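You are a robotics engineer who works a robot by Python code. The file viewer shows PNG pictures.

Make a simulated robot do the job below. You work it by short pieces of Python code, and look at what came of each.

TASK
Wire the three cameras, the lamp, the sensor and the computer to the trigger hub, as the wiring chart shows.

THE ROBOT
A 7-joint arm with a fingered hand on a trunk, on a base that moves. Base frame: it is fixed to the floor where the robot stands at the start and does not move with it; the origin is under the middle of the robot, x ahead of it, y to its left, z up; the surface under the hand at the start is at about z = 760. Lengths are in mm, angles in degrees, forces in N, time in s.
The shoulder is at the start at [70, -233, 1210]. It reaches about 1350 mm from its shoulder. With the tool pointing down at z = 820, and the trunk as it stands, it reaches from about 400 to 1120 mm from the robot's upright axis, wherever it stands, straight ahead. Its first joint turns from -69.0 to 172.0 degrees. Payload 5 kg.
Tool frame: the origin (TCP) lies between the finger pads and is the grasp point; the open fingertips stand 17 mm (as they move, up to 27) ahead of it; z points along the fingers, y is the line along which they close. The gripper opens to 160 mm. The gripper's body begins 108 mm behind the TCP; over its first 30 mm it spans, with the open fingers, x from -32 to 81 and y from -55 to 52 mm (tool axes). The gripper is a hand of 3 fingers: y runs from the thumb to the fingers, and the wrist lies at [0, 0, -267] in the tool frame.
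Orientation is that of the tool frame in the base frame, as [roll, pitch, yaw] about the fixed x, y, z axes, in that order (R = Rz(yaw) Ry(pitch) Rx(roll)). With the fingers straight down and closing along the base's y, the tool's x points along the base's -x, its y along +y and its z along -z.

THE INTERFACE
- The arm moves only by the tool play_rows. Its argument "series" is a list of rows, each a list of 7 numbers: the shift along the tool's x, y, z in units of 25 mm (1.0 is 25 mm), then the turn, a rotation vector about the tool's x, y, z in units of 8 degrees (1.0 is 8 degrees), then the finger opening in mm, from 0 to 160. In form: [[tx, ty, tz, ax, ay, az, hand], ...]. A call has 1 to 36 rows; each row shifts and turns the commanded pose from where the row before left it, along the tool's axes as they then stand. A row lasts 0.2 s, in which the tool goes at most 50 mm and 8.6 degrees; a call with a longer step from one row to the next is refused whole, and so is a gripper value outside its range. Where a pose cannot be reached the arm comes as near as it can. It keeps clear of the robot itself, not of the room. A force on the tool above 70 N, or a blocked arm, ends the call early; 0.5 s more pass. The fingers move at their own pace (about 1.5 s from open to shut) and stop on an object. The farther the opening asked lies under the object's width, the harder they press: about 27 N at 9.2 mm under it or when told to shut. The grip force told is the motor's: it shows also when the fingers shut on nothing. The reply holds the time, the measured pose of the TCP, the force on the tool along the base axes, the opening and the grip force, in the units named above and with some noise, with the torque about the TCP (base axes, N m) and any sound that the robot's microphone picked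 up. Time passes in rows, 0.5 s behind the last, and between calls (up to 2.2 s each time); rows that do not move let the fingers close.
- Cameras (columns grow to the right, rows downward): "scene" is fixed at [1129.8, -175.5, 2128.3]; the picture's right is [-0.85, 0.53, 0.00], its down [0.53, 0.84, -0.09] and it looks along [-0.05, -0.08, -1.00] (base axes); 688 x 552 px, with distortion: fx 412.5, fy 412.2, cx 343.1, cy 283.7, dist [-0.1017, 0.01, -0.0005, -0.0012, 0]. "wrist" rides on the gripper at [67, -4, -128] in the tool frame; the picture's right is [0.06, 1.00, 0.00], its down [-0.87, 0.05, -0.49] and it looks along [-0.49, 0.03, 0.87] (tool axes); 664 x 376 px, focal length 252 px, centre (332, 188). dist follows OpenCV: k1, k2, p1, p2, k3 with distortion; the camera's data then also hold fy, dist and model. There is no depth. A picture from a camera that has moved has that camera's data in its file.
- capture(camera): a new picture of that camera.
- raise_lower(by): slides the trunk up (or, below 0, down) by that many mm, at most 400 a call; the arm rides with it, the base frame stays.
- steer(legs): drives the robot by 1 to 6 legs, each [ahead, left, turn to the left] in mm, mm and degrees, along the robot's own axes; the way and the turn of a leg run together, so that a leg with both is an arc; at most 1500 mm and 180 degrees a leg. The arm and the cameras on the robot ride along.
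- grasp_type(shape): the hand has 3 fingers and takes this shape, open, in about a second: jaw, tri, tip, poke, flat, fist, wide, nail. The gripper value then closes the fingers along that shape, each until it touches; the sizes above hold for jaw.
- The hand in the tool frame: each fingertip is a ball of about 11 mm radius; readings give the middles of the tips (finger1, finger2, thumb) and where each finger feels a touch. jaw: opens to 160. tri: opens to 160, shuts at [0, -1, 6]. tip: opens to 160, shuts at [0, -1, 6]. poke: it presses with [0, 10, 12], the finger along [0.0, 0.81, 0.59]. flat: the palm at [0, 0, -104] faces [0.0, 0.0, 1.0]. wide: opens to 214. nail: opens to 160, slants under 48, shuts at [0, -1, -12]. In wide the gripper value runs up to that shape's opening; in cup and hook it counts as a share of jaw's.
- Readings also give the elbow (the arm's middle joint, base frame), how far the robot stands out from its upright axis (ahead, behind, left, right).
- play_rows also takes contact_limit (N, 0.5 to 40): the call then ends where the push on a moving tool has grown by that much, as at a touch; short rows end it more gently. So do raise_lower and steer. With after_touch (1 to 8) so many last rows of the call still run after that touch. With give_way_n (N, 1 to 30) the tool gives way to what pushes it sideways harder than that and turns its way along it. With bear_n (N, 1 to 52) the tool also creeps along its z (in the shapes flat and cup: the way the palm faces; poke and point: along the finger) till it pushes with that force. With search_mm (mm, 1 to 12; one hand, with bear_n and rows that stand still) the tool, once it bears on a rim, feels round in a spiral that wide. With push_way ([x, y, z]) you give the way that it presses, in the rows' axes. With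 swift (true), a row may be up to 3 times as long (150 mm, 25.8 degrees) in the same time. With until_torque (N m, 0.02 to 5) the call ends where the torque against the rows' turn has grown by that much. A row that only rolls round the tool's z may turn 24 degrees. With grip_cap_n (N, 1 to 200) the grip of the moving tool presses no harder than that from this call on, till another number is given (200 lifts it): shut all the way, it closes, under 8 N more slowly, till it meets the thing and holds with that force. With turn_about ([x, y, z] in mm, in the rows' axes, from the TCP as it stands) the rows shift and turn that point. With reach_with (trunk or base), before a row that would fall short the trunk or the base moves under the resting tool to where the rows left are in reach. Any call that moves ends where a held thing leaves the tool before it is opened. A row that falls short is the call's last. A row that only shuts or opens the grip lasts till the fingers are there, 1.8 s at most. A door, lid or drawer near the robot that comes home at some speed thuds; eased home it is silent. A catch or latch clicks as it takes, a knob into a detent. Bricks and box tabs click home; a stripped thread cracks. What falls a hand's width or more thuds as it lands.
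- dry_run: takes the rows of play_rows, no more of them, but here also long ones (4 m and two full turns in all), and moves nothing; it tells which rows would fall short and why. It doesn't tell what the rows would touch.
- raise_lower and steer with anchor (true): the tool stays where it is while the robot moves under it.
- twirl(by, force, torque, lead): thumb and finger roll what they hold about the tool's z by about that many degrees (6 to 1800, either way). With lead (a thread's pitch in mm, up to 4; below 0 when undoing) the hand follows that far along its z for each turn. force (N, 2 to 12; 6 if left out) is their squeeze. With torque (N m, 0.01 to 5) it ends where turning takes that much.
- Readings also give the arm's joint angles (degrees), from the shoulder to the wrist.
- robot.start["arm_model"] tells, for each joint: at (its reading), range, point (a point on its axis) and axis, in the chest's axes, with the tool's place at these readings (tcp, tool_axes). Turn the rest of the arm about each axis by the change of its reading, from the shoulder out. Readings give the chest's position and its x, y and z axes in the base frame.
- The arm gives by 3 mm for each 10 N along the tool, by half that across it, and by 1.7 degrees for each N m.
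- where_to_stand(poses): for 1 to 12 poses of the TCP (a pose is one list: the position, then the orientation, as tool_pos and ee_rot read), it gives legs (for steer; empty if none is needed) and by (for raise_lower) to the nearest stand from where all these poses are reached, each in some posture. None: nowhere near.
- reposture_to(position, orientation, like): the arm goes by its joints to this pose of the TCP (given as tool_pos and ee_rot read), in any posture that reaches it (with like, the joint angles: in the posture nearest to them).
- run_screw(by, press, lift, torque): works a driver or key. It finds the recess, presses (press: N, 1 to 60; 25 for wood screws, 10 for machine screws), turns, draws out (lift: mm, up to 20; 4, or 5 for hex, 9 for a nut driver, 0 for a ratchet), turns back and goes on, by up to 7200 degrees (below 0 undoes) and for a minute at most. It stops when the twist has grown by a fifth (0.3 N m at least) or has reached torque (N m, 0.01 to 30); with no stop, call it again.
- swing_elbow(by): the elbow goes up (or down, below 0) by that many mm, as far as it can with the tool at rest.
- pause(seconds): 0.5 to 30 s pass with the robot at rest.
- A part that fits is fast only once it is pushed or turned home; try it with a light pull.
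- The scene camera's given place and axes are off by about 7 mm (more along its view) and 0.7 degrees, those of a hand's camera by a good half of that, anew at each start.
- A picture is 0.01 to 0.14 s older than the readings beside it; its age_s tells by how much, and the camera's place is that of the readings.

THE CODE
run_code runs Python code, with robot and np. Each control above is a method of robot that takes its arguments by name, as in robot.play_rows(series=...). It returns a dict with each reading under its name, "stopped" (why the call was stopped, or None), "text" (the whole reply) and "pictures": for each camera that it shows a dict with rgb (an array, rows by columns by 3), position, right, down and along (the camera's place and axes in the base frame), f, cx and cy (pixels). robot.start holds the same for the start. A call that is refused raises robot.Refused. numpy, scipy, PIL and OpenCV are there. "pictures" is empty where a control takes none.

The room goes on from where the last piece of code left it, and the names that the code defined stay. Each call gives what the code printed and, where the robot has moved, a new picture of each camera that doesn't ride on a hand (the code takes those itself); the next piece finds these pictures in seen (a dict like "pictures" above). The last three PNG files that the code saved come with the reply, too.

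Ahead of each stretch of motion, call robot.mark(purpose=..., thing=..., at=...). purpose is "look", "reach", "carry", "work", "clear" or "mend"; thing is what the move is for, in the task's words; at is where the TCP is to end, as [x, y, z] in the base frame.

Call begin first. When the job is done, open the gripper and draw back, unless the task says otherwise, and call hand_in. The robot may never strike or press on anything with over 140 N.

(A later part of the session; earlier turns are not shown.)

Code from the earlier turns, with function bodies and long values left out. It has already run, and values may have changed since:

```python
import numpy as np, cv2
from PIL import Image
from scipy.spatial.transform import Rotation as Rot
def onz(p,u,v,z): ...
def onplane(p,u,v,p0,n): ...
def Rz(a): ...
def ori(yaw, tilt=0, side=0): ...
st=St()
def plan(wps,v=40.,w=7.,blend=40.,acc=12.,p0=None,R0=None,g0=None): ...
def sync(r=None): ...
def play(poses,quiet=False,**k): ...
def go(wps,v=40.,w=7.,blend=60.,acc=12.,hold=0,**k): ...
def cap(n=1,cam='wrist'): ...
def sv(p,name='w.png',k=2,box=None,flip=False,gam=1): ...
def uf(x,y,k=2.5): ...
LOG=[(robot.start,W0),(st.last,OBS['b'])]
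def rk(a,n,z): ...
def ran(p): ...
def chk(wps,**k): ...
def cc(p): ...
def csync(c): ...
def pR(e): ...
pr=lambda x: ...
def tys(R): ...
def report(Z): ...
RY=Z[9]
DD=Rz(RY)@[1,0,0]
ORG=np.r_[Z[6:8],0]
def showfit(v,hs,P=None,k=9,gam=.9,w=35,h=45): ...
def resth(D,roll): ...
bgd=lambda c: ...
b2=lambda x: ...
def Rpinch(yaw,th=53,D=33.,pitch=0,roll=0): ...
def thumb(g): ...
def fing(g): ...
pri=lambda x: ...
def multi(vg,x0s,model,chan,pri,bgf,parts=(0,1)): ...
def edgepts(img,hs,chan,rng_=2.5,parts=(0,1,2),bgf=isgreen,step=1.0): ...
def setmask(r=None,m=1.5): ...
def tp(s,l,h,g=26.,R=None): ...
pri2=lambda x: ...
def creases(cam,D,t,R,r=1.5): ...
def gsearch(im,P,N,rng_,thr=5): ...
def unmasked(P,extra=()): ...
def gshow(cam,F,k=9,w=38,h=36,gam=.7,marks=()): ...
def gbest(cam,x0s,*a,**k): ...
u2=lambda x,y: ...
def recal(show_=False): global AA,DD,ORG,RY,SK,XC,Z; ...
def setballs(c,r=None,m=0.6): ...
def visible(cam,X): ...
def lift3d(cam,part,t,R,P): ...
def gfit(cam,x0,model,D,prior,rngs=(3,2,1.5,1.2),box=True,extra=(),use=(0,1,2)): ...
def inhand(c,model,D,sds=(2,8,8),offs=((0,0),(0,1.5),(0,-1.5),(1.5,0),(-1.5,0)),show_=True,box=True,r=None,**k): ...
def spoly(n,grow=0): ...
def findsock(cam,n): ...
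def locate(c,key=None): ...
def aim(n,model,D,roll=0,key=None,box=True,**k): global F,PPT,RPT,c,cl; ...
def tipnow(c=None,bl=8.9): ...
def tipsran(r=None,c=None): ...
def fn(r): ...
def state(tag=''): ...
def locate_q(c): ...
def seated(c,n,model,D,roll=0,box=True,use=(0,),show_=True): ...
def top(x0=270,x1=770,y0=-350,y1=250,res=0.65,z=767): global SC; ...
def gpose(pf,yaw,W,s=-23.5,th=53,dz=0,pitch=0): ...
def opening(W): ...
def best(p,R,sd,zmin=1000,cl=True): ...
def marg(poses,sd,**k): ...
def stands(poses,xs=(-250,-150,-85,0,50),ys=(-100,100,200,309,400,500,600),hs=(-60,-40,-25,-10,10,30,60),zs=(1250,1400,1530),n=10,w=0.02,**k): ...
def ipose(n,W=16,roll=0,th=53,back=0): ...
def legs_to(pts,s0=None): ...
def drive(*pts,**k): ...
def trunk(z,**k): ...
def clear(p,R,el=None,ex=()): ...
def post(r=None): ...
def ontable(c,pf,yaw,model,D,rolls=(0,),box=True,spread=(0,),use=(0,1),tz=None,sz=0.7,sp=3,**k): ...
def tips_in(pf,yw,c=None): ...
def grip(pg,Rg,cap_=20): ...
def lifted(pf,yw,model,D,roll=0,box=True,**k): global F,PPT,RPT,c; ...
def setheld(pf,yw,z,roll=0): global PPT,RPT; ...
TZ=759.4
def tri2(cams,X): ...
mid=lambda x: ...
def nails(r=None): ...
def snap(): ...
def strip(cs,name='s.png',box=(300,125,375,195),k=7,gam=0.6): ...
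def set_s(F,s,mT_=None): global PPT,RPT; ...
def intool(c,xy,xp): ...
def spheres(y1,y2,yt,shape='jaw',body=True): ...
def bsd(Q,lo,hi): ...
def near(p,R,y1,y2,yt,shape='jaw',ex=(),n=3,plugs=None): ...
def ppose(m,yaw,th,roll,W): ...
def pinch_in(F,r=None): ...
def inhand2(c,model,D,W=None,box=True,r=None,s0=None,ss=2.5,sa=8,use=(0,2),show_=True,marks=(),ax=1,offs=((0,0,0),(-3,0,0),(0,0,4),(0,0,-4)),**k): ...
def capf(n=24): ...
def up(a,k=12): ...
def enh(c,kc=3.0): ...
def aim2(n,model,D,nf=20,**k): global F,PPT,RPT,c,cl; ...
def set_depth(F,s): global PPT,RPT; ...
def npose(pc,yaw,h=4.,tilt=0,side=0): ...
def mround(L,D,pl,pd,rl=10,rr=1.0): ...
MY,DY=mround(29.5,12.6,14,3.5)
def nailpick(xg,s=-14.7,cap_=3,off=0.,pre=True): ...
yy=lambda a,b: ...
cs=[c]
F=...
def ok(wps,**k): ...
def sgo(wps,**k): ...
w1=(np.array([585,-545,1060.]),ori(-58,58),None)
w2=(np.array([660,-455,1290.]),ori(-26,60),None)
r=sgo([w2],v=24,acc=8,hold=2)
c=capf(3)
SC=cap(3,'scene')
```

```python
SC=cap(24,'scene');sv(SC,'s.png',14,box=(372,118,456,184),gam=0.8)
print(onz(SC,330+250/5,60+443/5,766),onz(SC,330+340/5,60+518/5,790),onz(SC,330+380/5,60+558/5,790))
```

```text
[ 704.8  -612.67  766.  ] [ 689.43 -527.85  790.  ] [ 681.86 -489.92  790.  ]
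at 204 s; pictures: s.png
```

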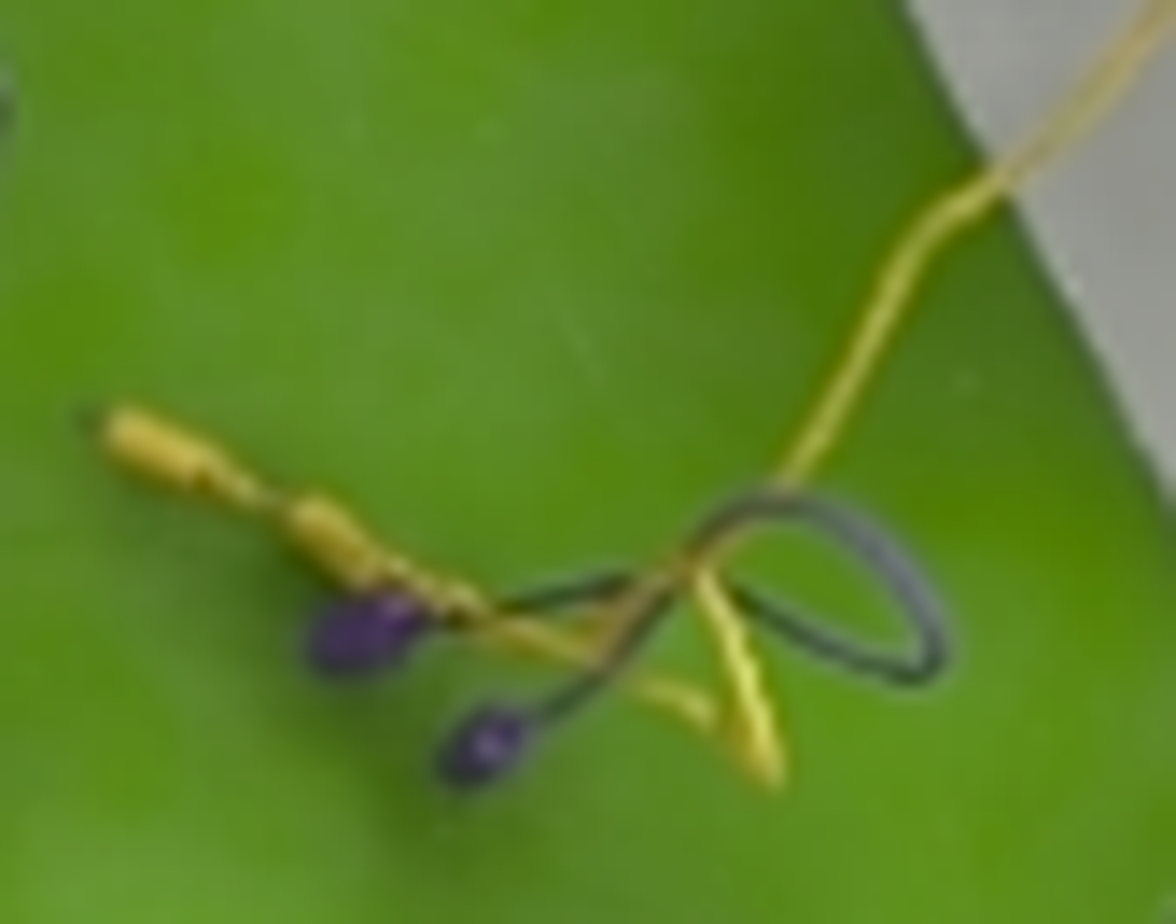

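```python
w2=(np.array([680,-430,1380.]),ori(-24,62),None)
r=sgo([w2],v=16,acc=8,hold=3);print(r['fingertips'],r.get('touch'),r.get('heard'),r.get('mean force'));post()
c=capf(3);strip([cs[-1],c],box=(305,125,365,225),k=6,name='s2.png')
SC=cap(12,'scene');sv(SC,'s.png',9,box=(365,85,490,195),gam=0.8)
```

```text
7 clear (275, 'chart') | every row is in reach
t 206.1 pos [679.4, -429.5, 1378.4] rot [-180.0, 61.8, 155.8] F [-0.3, -0.6, -0.8] M [0.0, 0.0, -0.03] w 3.4 gf 10.0 stop None
[[15.2, 11.3, -12.3], [-14.5, 12.1, -10.9], [-0.1, -14.7, -12.8]] [[10.5, 3.5, -2.5], [-12.6, 4.5, -1.5], [-3.1, -6.9, -2.9]] None [-0.31, -0.22, -0.17]
q [117.2, 69.5, -114.5, 122.2, -65.2, -51.0, 66.2] elbow [131.8, -644.8, 1620.1] clear (352, 'chart')
at 215 s; pictures: scene, s2.png, s.png
```

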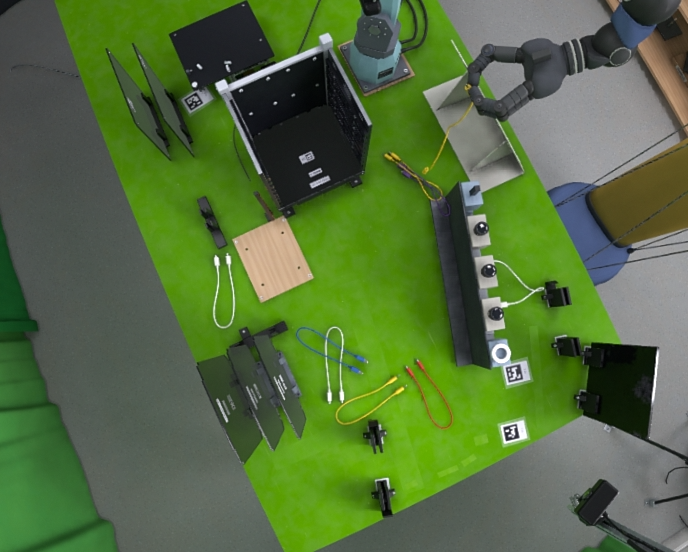

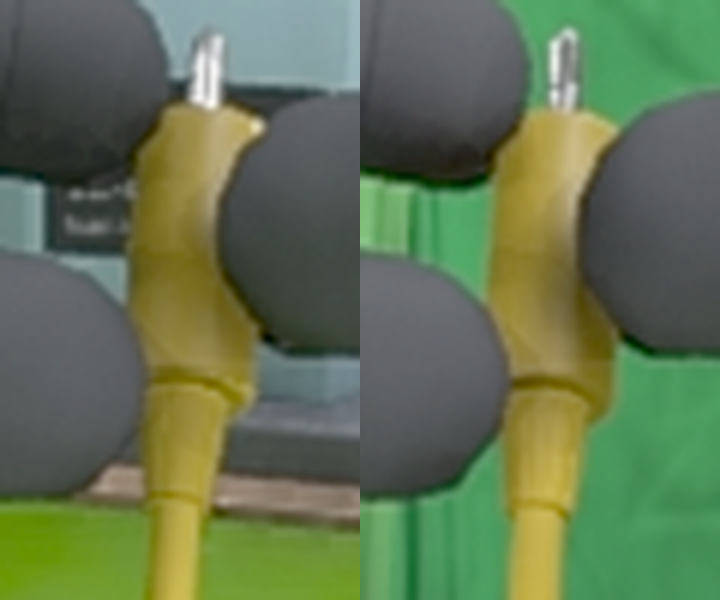

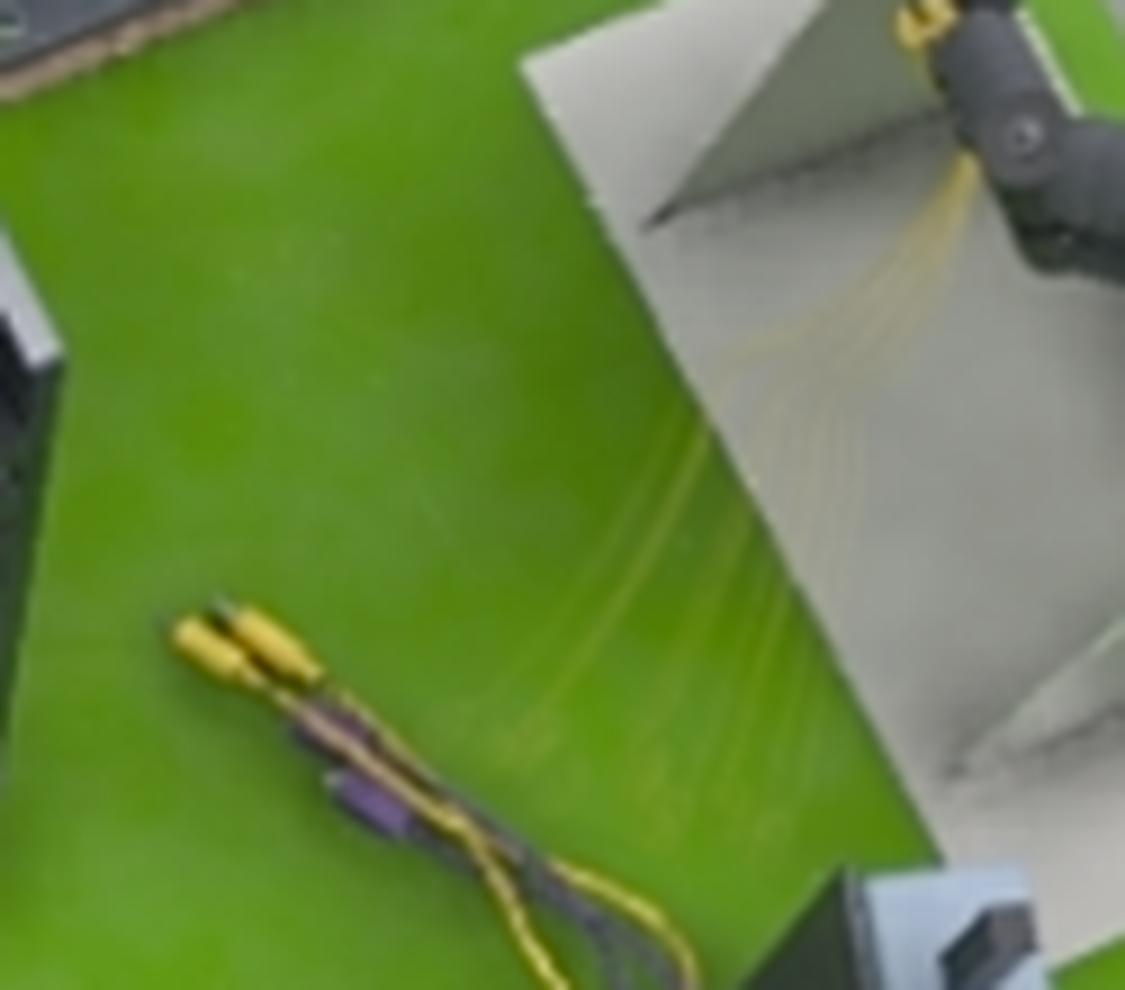

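```python
Rc=ori(-24,60)
wps=[(np.array([660,-400,1530.]),Rc,None),(rk(-190,70,1540),Rc,None),(rk(-185,75,1340),Rc,None)]
robot.mark(purpose='carry',thing='yellow lead to the front of the rack',at=[float(v) for v in wps[-1][0]])
r=sgo(wps,v=36,acc=5,blend=90,hold=2);print(r['fingertips'],r.get('touch'),r.get('heard'));post()
SC=cap(1,'scene');sv(SC,'s.png',5,box=(420,110,640,330),gam=0.8)
```

```text
23 clear (336, 'chart') | would fall short: row 16, 17, 18, 19, 20, 22 (row 16: joint 4, 5 at its end (1 is at the shoulder); short by 27.0 mm and 0.0 degrees; the last pose is in reach with the trunk moved by -200.0 mm; with reach_with the robot looks for
Traceback (most recent call last):
  File "code135", line 4, in <module>
    r=sgo(wps,v=36,acc=5,blend=90,hold=2);print(r['fingertips'],r.get('touch'),r.get('heard'));post()
  File "code131", line 5, in sgo
    if not ok(wps,**{a:b for a,b in k.items() if a in('v','w','blend','acc')}): raise RuntimeError('out of reach')
                                                                                ^^^^^^^^^^^^^^^^^^^^^^^^^^^^^^^^^^
RuntimeError: out of reach
at 216 s; pictures: scene
```

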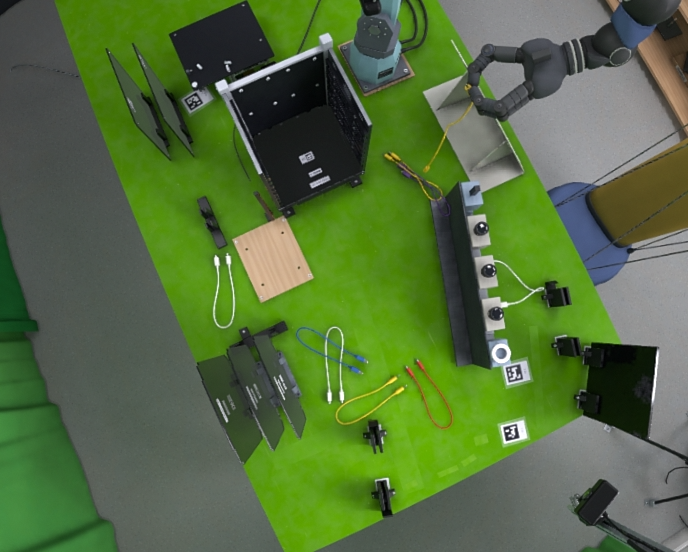

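```python
for tl,yw_ in((45,-24),(38,-24),(45,-45),(50,-60),(30,-24)):
    wps=[(np.array([660,-400,1530.]),ori(-24,55),None),(rk(-190,65,1540),ori(yw_,tl),None),(rk(-185,70,1320),ori(yw_,tl-3),None),(rk(-150,95,1100),ori((yw_-24)/2,tl-10),None),(rk(-115,80,880),ori(-24,20),None)]
    print(tl,yw_,end=' ');chk(wps,v=45,blend=90)
```

```text
45 -24 27 clear (96, 'lens-124') | every row is in reach
38 -24 27 clear (96, 'lens-124') | every row is in reach
45 -45 27 clear (96, 'lens-124') | every row is in reach
50 -60 27 clear (96, 'lens-124') | every row is in reach
30 -24 27 clear (96, 'lens-124') | every row is in reach
at 220 s; pictures: scene
```

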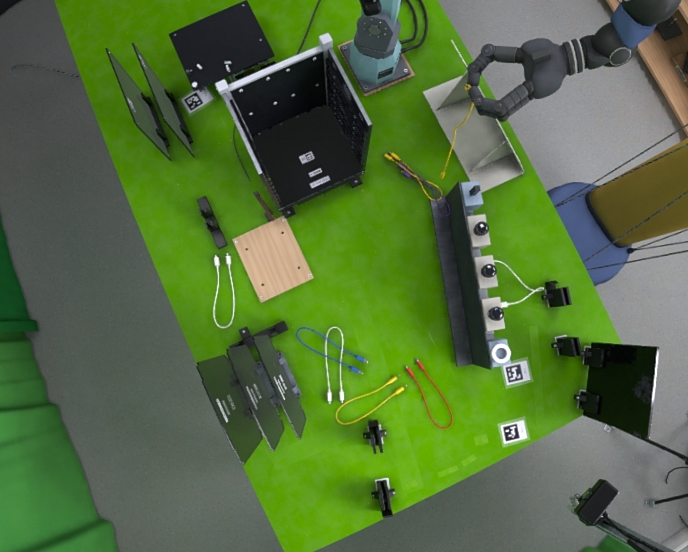

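```python
wps=[(np.array([660,-400,1530.]),ori(-24,55),None),(rk(-185,65,1540),ori(-24,45),None),(rk(-180,65,1270),ori(-24,42),None)]
robot.mark(purpose='carry',thing='yellow lead to the front of the rack',at=[float(v) for v in wps[-1][0]])
r=go(wps,v=36,acc=5,blend=90,hold=1);print(r['fingertips'],r.get('touch'),r.get('heard'));post()
SC=cap(1,'scene');sv(SC,'s.png',5,box=(420,110,640,330),gam=0.8);c=capf(1);sv(c,'w.png',2,flip=True)
```

```text
t 227.0 pos [532.1, -201.5, 1267.9] rot [180.0, 42.3, 156.2] F [-0.5, 0.9, 0.1] M [0.0, -0.02, 0.0] w 2.8 gf 9.6 stop None
[[14.7, 11.0, -12.0], [-15.4, 11.1, -11.2], [-0.1, -14.7, -12.8]] [[9.5, 4.5, -2.8], [-13.0, 4.8, -2.3], [-1.7, -7.1, -2.5]] None
q [128.5, 34.9, -136.8, 139.1, -74.2, -32.4, 122.0] elbow [309.6, -429.8, 1807.9] clear (302, 'chart')
at 229 s; pictures: scene, s.png, w.png
```

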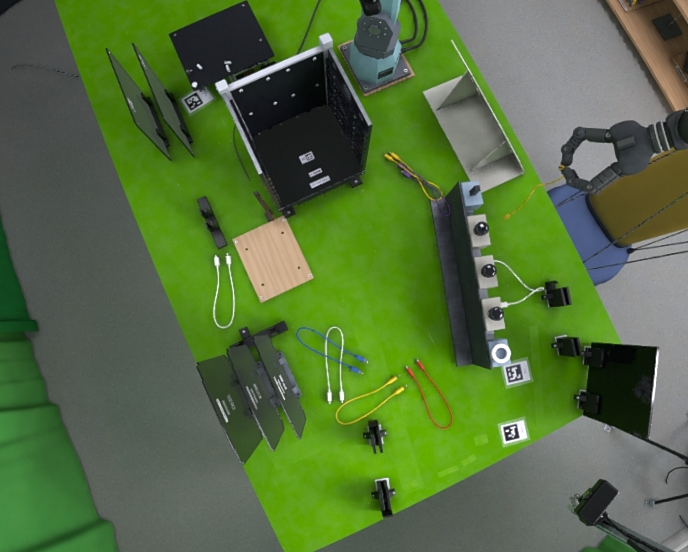

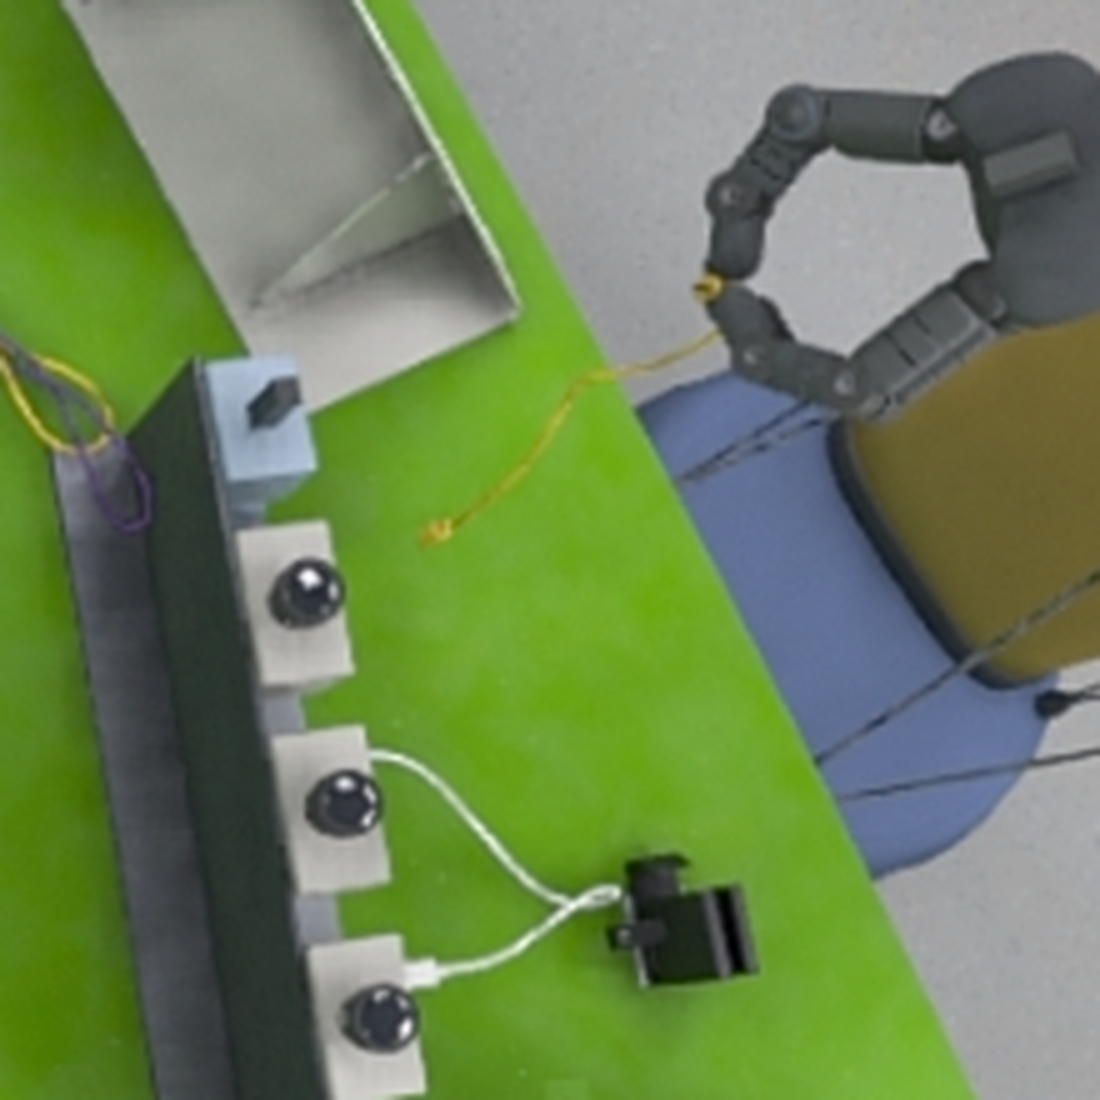

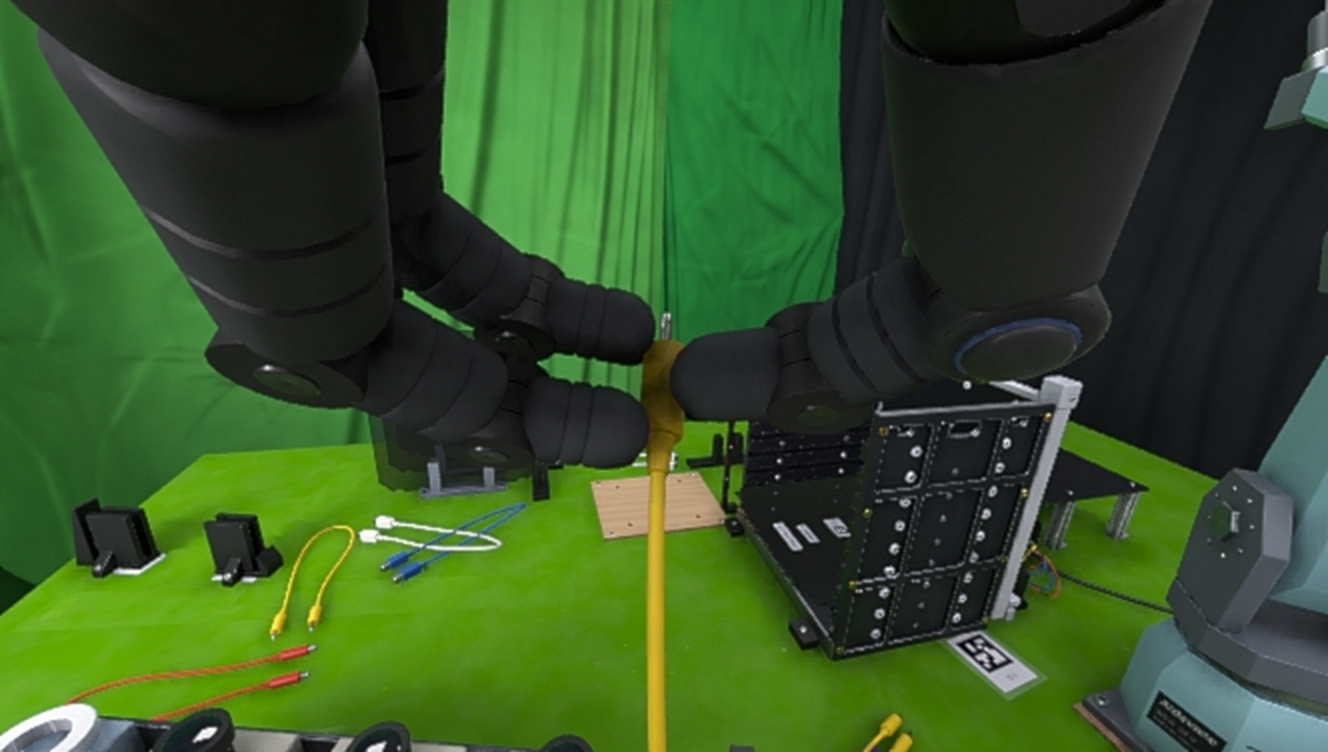

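```python
print(ran(onz(SC,420+432/5,110+535/5,766)))
wps=[(rk(-160,120,1170),ori(-24,35),None),(rk(-120,130,1020),ori(-24,28),None)]
robot.mark(purpose='carry',thing='yellow lead to the front of the rack',at=[float(v) for v in wps[-1][0]])
r=sgo(wps,v=30,acc=8,blend=60);print(r['fingertips'],r.get('touch'),r.get('heard'));post()
SC=cap(1,'scene');sv(SC,'s.png',5,box=(420,110,640,330),gam=0.8);c=capf(1);sv(c,'w.png',2,flip=True)
```

```text
[-186.91  134.94  766.  ]
12 clear (171, 'chart') | every row is in reach
t 232.2 pos [496.1, -118.8, 1017.5] rot [-179.7, 28.1, 155.9] F [0.4, 0.2, 0.1] M [-0.04, -0.04, 0.01] w 2.8 gf 10.2 stop None
[[14.7, 11.0, -12.0], [-14.3, 11.7, -11.8], [-0.1, -14.7, -12.8]] [[9.5, 4.4, -1.3], [-12.2, 4.5, -1.8], [-1.2, -6.4, -1.5]] None
q [99.9, 29.9, -131.5, 127.2, -69.7, -39.0, 120.7] elbow [420.1, -384.3, 1589.6] clear (172, 'chart')
at 233 s; pictures: scene, s.png, w.png
```

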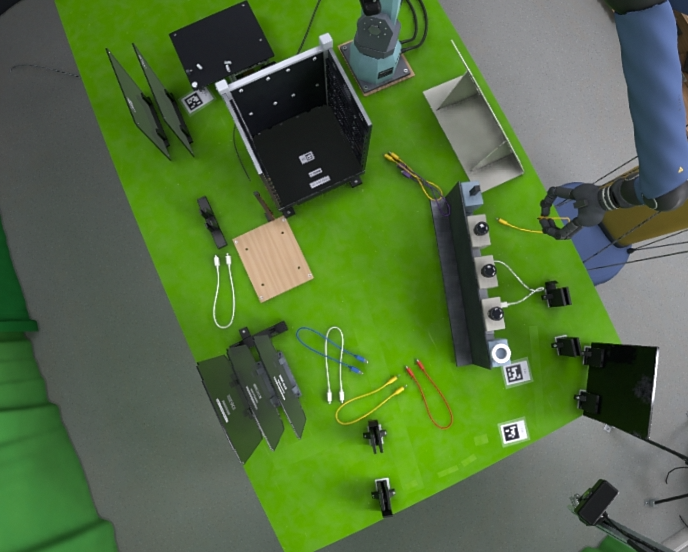

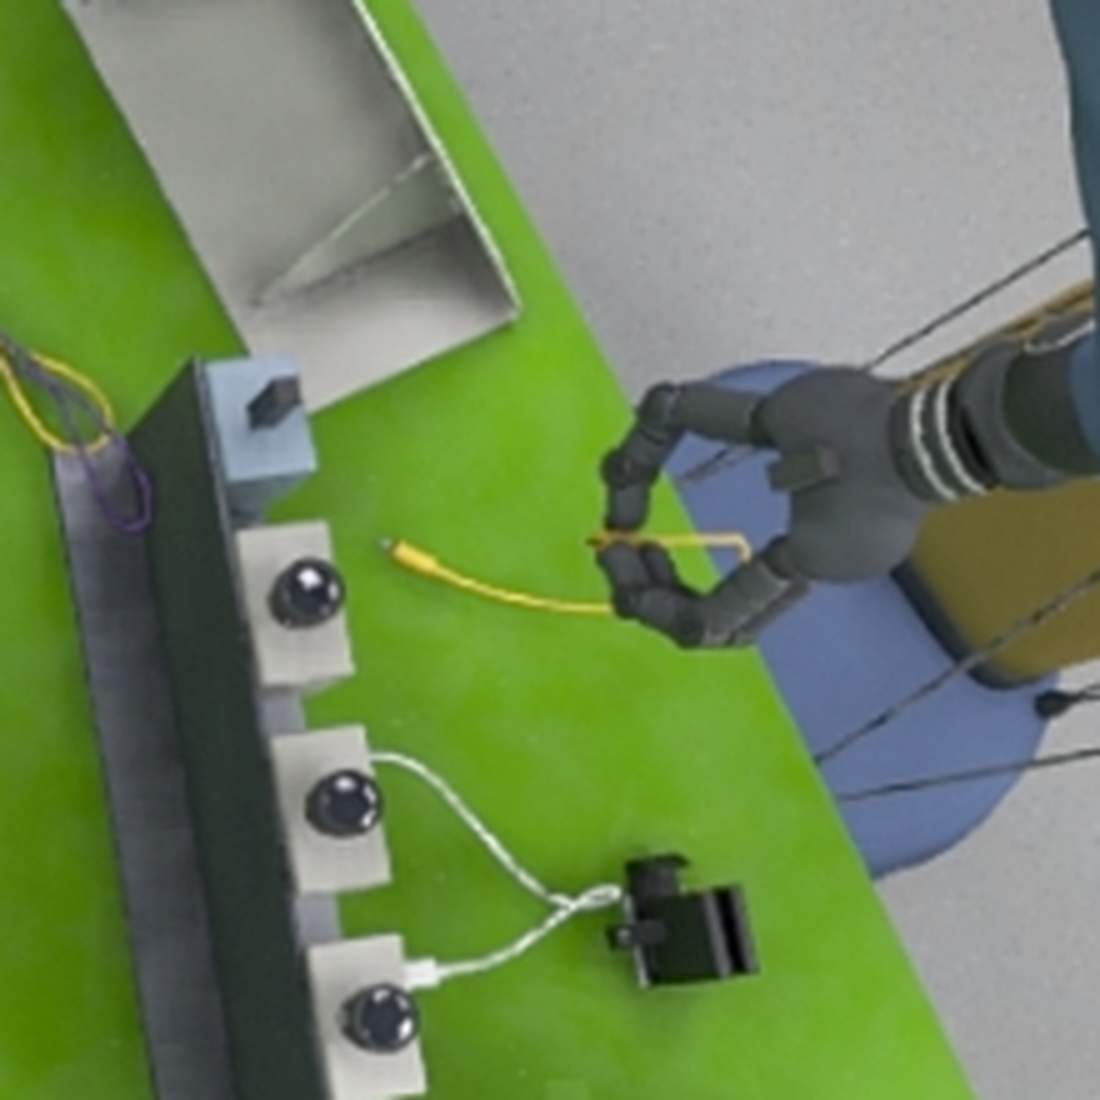

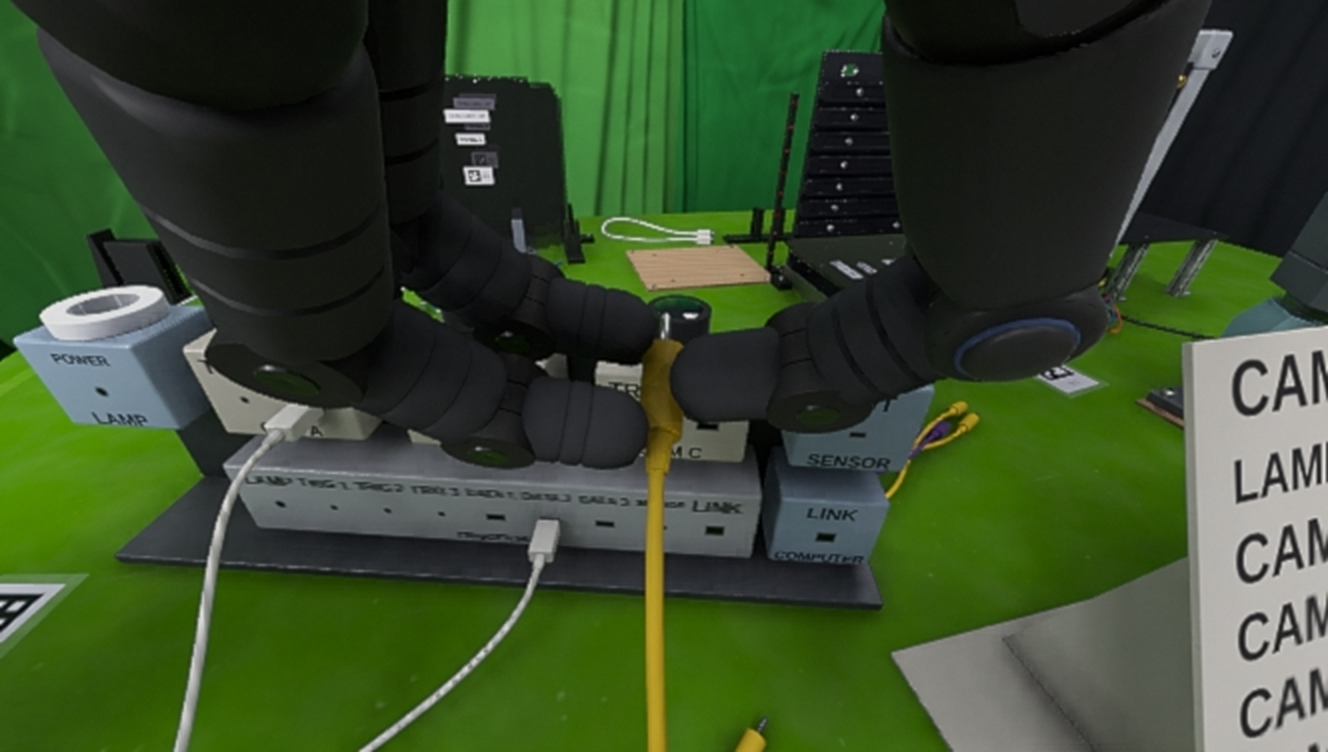

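```python
F=inhand(c,MY,DY,box=False,show_=False,sds=(0.7,5,.01));print(F['PPT'],F['RPT'][:,0]);RPT,PPT=F['RPT'],F['PPT']
def hand_r(tip,pitch=0,side=0,yaw=None,bl=14):
    """hand pose for a round plug: plug axis as asked, hand upright about it but for 'side'"""
    ax=RPT[:,0];u=np.array([0,0,-1.]) if SHAPE=='nail' else None
    if u is None:
        t=np.array(st.last['fingertips']);l=t[0]-t[2];l-=ax*(l@ax);l/=np.linalg.norm(l);M=np.c_[ax,l,np.cross(ax,l)]
    else:
        u-=ax*(u@ax);u/=np.linalg.norm(u);M=np.c_[ax,np.cross(u,ax),u]
    Rpl=pR([RY if yaw is None else yaw,pitch,side]);R=Rpl@M.T
    return np.array(tip)-Rpl@[bl,0,0]-R@PPT,R
SHAPE='nail'
p1,R1=hand_r(rk(-105,14,802),pitch=-8)
wps=[(rk(-110,90,900),R1,None),(p1,R1,None)]
print(near(p1,R1,11,11,-15,'nail'))
robot.mark(purpose='carry',thing='yellow plug to the foot plate edge',at=[float(v) for v in p1])
r=sgo(wps,v=30,acc=8,blend=60,hold=1);print(r['fingertips'],r.get('touch'),r.get('heard'));post()
c=capf(4);LOG.append((st.last,c));sv(c,'w.png',2.5,flip=True,gam=0.75);cl=locate(c)
F=inhand(cl,MY,DY,box=False,show_=False,sds=(0.7,5,.01));print(F['PPT'],F['RPT'][:,0])
```

```text
sc 48 a,n,z [-119.34  116.1  1024.99] ypr [  0.22 -21.99   1.13] sd [0.42 0.17 0.26 0.15 0.59 0.01] moved [ 0.78  0.44 -1.37] [ 0.66 -4.11  0.  ]
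[-16.19  -0.95   0.13] [-0.99  0.    0.11]
[(5.1, 'H_D2', 'f21.0'), (22.0, 'hub', 'f20.0'), (31.6, 'plate', 'f20.0')]
11 clear (32, 'rack') | every row is in reach
t 235.5 pos [582.0, -140.3, 793.4] rot [-179.8, 14.2, 155.4] F [0.1, -0.2, 0.0] M [0.0, 0.02, -0.01] w 2.8 gf 9.9 stop None
[[14.7, 11.0, -12.0], [-14.3, 11.7, -11.8], [-0.1, -14.7, -12.8]] [[10.4, 5.3, -2.3], [-13.2, 5.3, -2.2], [-1.3, -7.5, -1.4]] None
q [79.0, 33.9, -123.8, 95.8, -49.6, -27.3, 84.3] elbow [391.9, -418.8, 1417.9] clear (32, 'rack')
sockets ['H_T2'] shift [-0.33 -0.23  0.46  0.01 -0.01 -0.  ] res 0.0046219009802825894
sc 58 a,n,z [-105.11   28.48  797.18] ypr [ 0.36 -8.27  1.22] sd [0.35 0.14 0.34 0.11 0.82 0.01] moved [-0.69  0.33  0.89] [ 0.57 -0.21  0.  ]
[-15.6   -0.64  -0.83] [-0.99  0.01  0.1 ]
at 235 s; pictures: scene, w.png
```

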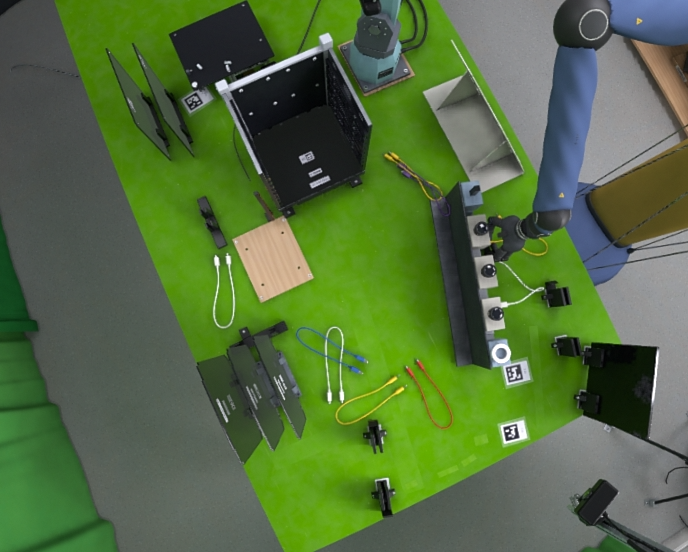

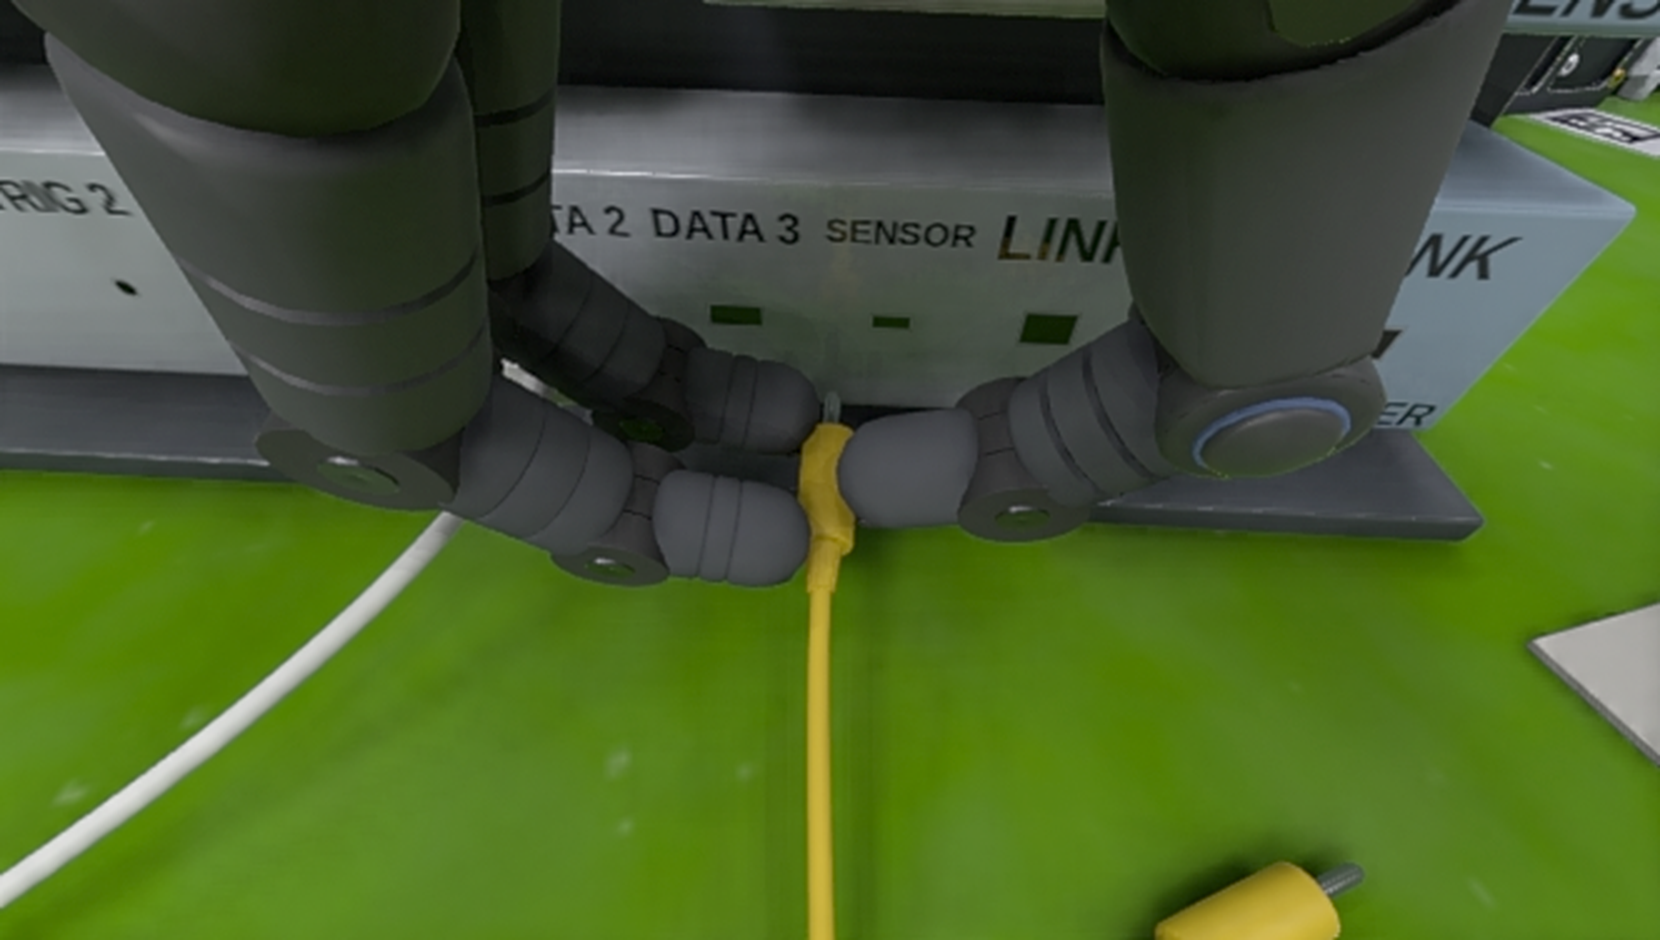

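```python
vg=cc(cl)
for xy in((1200,531),(1400,538),(100,473),(250,480)):print('bottom',ran(onz(vg,*uf(*xy),TZ)))
for xy in((1200,511),(1400,516),(100,451),(250,456)):print('top',ran(onplane(vg,*uf(*xy),rk(0,20,0),DD)),ran(onz(vg,*uf(*xy),771.4)))
for xy in((100,368),(230,375),(900,405)):print('hub foot',ran(onplane(vg,*uf(*xy),ORG,DD)))
print('plug2',ran(onz(vg,*uf(1318,882),766)),ran(onz(vg,*uf(1362,872),766)))
RPT,PPT=F['RPT'],F['PPT']
for a_ in(-120,-130,-140):
    p2,R2=hand_r(rk(a_,2.5,781),pitch=-8);print(a_,near(p2,R2,20,20,-22,'nail',n=4))
```

```text
bottom [-213.06   20.13  759.4 ]
bottom [-270.95   18.86  759.4 ]
bottom [113.44  19.77 759.4 ]
bottom [ 67.9   19.47 759.4 ]
top [-209.26   20.    768.01] [-206.7    22.98  771.4 ]
top [-263.04   20.    770.21] [-261.64   21.07  771.4 ]
top [104.75  20.   769.55] [101.77  21.65 771.4 ]
top [ 60.1   20.   770.69] [ 59.2   20.64 771.4 ]
hub foot [110.28  -0.   783.62]
hub foot [ 71.62   0.   783.37]
hub foot [-124.09   -0.    784.39]
plug2 [-200.56  108.52  766.  ] [-209.74  106.44  766.  ]
-120 [(0.6, 'H_D2', 'f21.75'), (8.1, 'plate', 'f20.0'), (9.4, 'hub', 'f20.0'), (12.7, 'table', 'f10.0')]
-130 [(8.1, 'plate', 'f20.0'), (8.3, 'H_D2', 'f21.75'), (9.4, 'hub', 'f20.0'), (12.7, 'table', 'f10.0')]
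-140 [(8.1, 'plate', 'f20.0'), (9.4, 'hub', 'f20.0'), (12.7, 'table', 'f10.0'), (17.4, 'H_D2', 'f21.75')]
at 235 s; pictures: none, as the robot has not moved
```

```python
csync(cl)
p2,R2=hand_r(rk(-138,0.8,780.2),pitch=-8)
robot.mark(purpose='carry',thing='yellow plug onto the foot plate edge',at=[float(v) for v in p2])
r=sgo([(p2+[0,0,7]-DD*8,R2,None),(p2,R2,None)],v=14,acc=5,blend=8,hold=1);print(fn(r),r.get('touch'))
cA=capf(2)
r=play([(st.p,st.R,20.)],quiet=True);print(r['fingertips'],r.get('touch'))
cB=capf(6);strip([cA,cB],box=(280,120,400,235),k=7)
def onplate(c,x0,model,D,box,use=(0,1,2),**k):
    vg=cc(c);setballs(c);hh=D[2]/2
    def pri(x):
        ax=pR(x[3:])[:,0];s_=(ran(x[:3])[1]-19.7)/max(ax@DD,0.3);ze=x[2]+ax[2]*s_
        return [(ze-PLZ-hh-(abs(np.sin(np.radians(x[5])))*D[1]/4 if box else 0))/0.8,(x[4]+9)/6,x[5]/(12 if box else .01)]
    F=gbest(vg,[np.r_[x0[:3]+Rz(x0[3])@[a,b,0],x0[3]+y_,x0[4:]] for a in(-2,2) for b,y_ in((0,0),(-3,-10),(3,10))],model,D,pri,box=box,use=use,rngs=(5,3,2,1.5,1.2),**k);x=F['x']
    print('sc %.0f'%F['sc'],'ran',ran(x[:3]),'ypr',x[3:]-[RY,0,0],'sd',F['sd']);Image.fromarray(gshow(vg,F)).save('f.png');return F
PLZ=770.7
F=onplate(cB,np.r_[rk(-138,15,778),RY,-8,0],MY,DY,False);xp=F['x']
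```

```text
6 clear (17, 'rack') | every row is in reach
t 237.7 pos [581.5, -177.9, 774.2] rot [179.7, 14.1, 155.3] F [-0.6, -0.5, 0.6] M [0.0, 0.0, -0.04] w 2.9 gf 9.8 stop None
[-0.7   0.34  0.6 ] [[11.6, 5.0, -2.1], [-13.5, 5.1, -2.1], [-1.8, -6.9, -1.3]]
[[15.2, 20.4, -11.3], [-15.2, 20.8, -12.1], [0.1, -22.4, -12.2]] None
sc 137 ran [-139.78   18.05  779.79] ypr [-6.24 -3.62 -0.  ] sd [0.19 0.09 0.2  0.09 0.38 0.01]
at 239 s; pictures: scene, s.png, f.png
```

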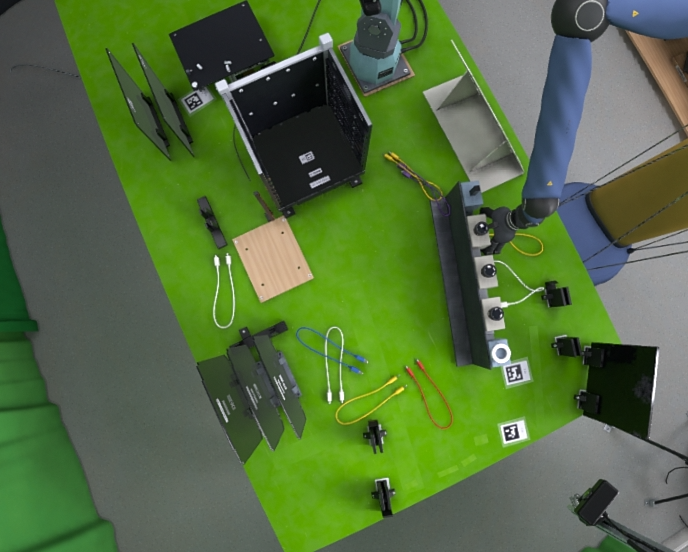

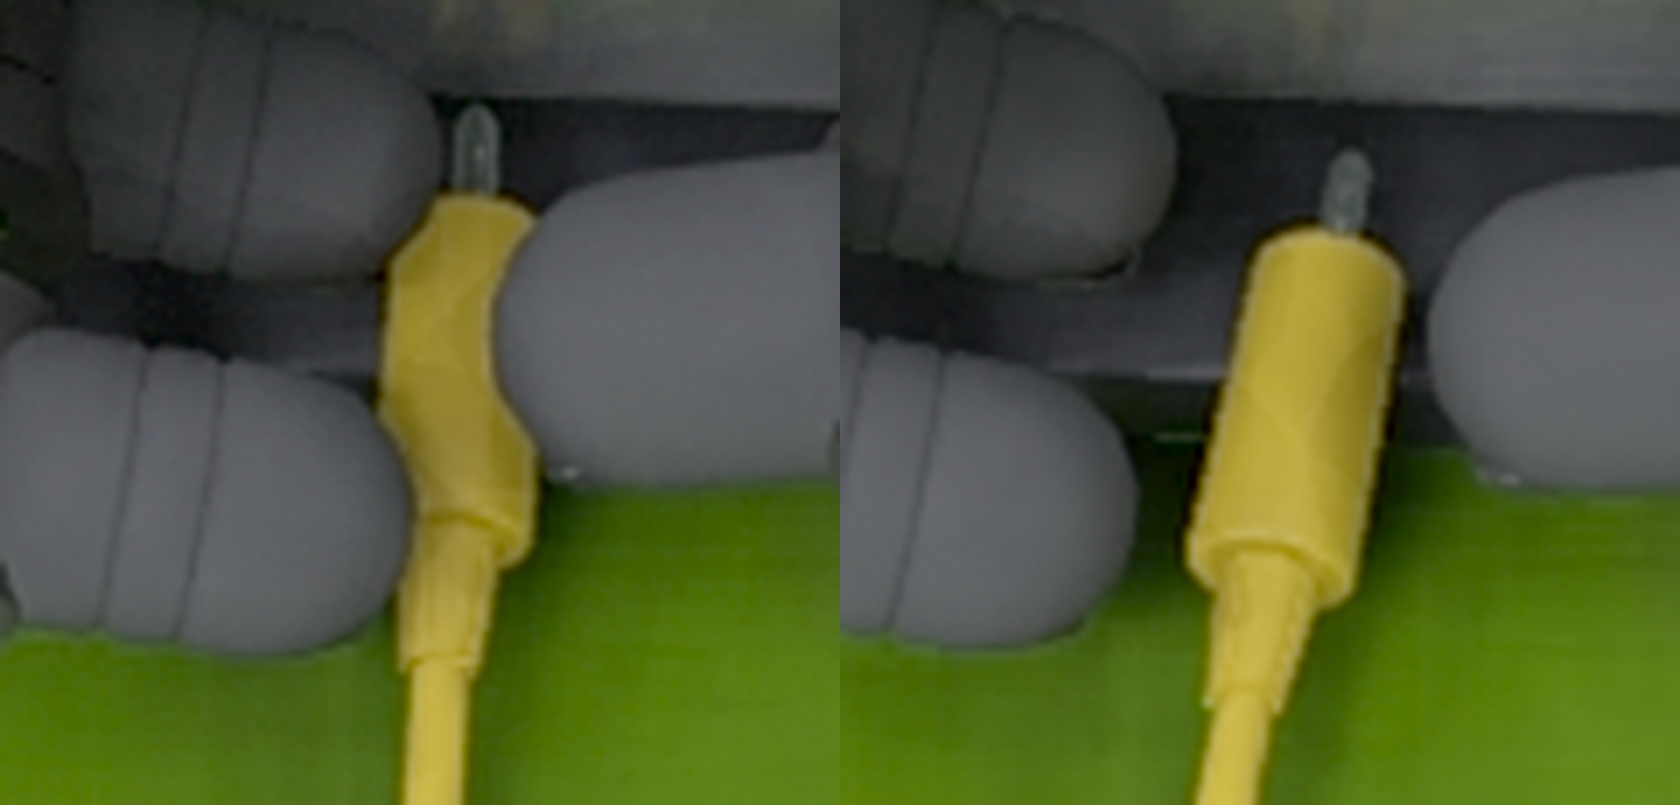

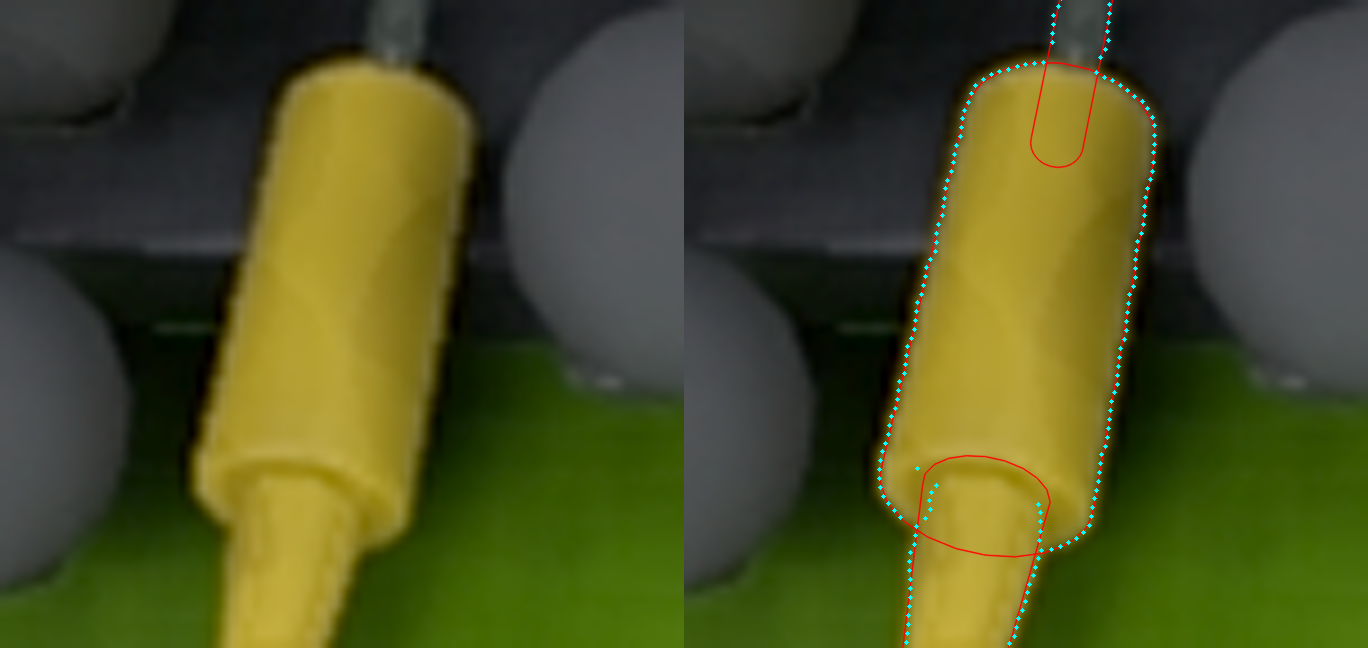

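```python
vgp=cc(cB);xprev=xp.copy();csync(cB)
def setshape(s):
    global SHAPE
    r=robot.grasp_type(shape=s);st.last=r;st.g=160.;SHAPE='nail' if s=='nail' else 'jaw';return r
def hold_m(x,s=-22.5,dz=0): return x[:3]+pR([x[3],x[4],0])@[s,0,dz]
xr=xp.copy();d=xp[:3]-vgp['position'];xr[:3]+=d*(777.4-xp[2])/d[2];xr[4]=-6
pg,Rg,h=ppose(hold_m(xr),xr[3],55,-3,12.6);print(ran(hold_m(xr)),near(pg,Rg,19,19,-20,n=4))
Rm=Rot.from_matrix([st.R,Rg,Rg]).mean().as_matrix();pm=rk(-135,85,855)
print(near(pm,Rm,90,90,-92))
robot.mark(purpose='reach',thing='yellow plug, deeper grip for the hub',at=[float(v) for v in pg])
r=sgo([(st.p+[0,0,22]-DD*8,None,None),(pm,Rm,None)],v=30,blend=15,quiet=True)
r=setshape('jaw')
pre=pg+[0,0,9]-DD*3
wps=[(pre+[0,0,32]-DD*25,Rg,45.),(pre,Rg,opening(12.6)+1)]
print(min(near(p_,R_,g_/2+10.5,g_/2+10.5,-g_/2-11,n=1)[0] for p_,R_,g_ in plan(wps,v=16,acc=8)))
r=sgo(wps,v=16,acc=8,hold=2,grip_cap_n=20)
c=capf(8);LOG.append((st.last,c));sv(c,'w.png',2,flip=True);cl=locate(c)
F=onplate(cl,xr,MY,DY,False);x=F['x'];mm=tri2([cc(cl),vgp],[mid(x),mid(xprev)]);print('tri',ran(mm),'assumed',ran(mid(xr)));csync(cl)
```

```text
[-137.3    37.9   775.05] [(2.4, 'table', 'thnail'), (5.9, 'plate', 'f1nail'), (10.9, 'hub', 'f20.0'), (34.5, 'H_D2', 'f11.75')]
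[(37.2, 'tops', 'f2nail'), (41.7, 'H_D2', 'f1nail'), (44.1, 'hub', 'f2nail')]
8 clear (20, 'rack') | every row is in reach
(11.3, 'table', 'thnail')
6 clear (107, 'rack') | every row is in reach
t 244.8 pos [568.1, -173.6, 794.0] rot [149.0, 47.6, 111.5] F [0.1, 0.0, -0.3] M [0.0, 0.0, 0.0] w 20.4 gf 1.4 stop None
sockets ['C_DATA', 'OUT', 'H_LINK'] shift [-0.79  0.74  0.41  0.    0.02 -0.01] res 0.11099518889619732
sc 69 ran [-140.42   19.74  780.36] ypr [-6.87 -6.11  0.  ] sd [0.57 0.41 0.13 0.19 0.44 0.01]
tri [-138.68   31.9   778.58] assumed [-138.22   29.5   775.94]
at 245 s; pictures: scene, w.png, f.png
```

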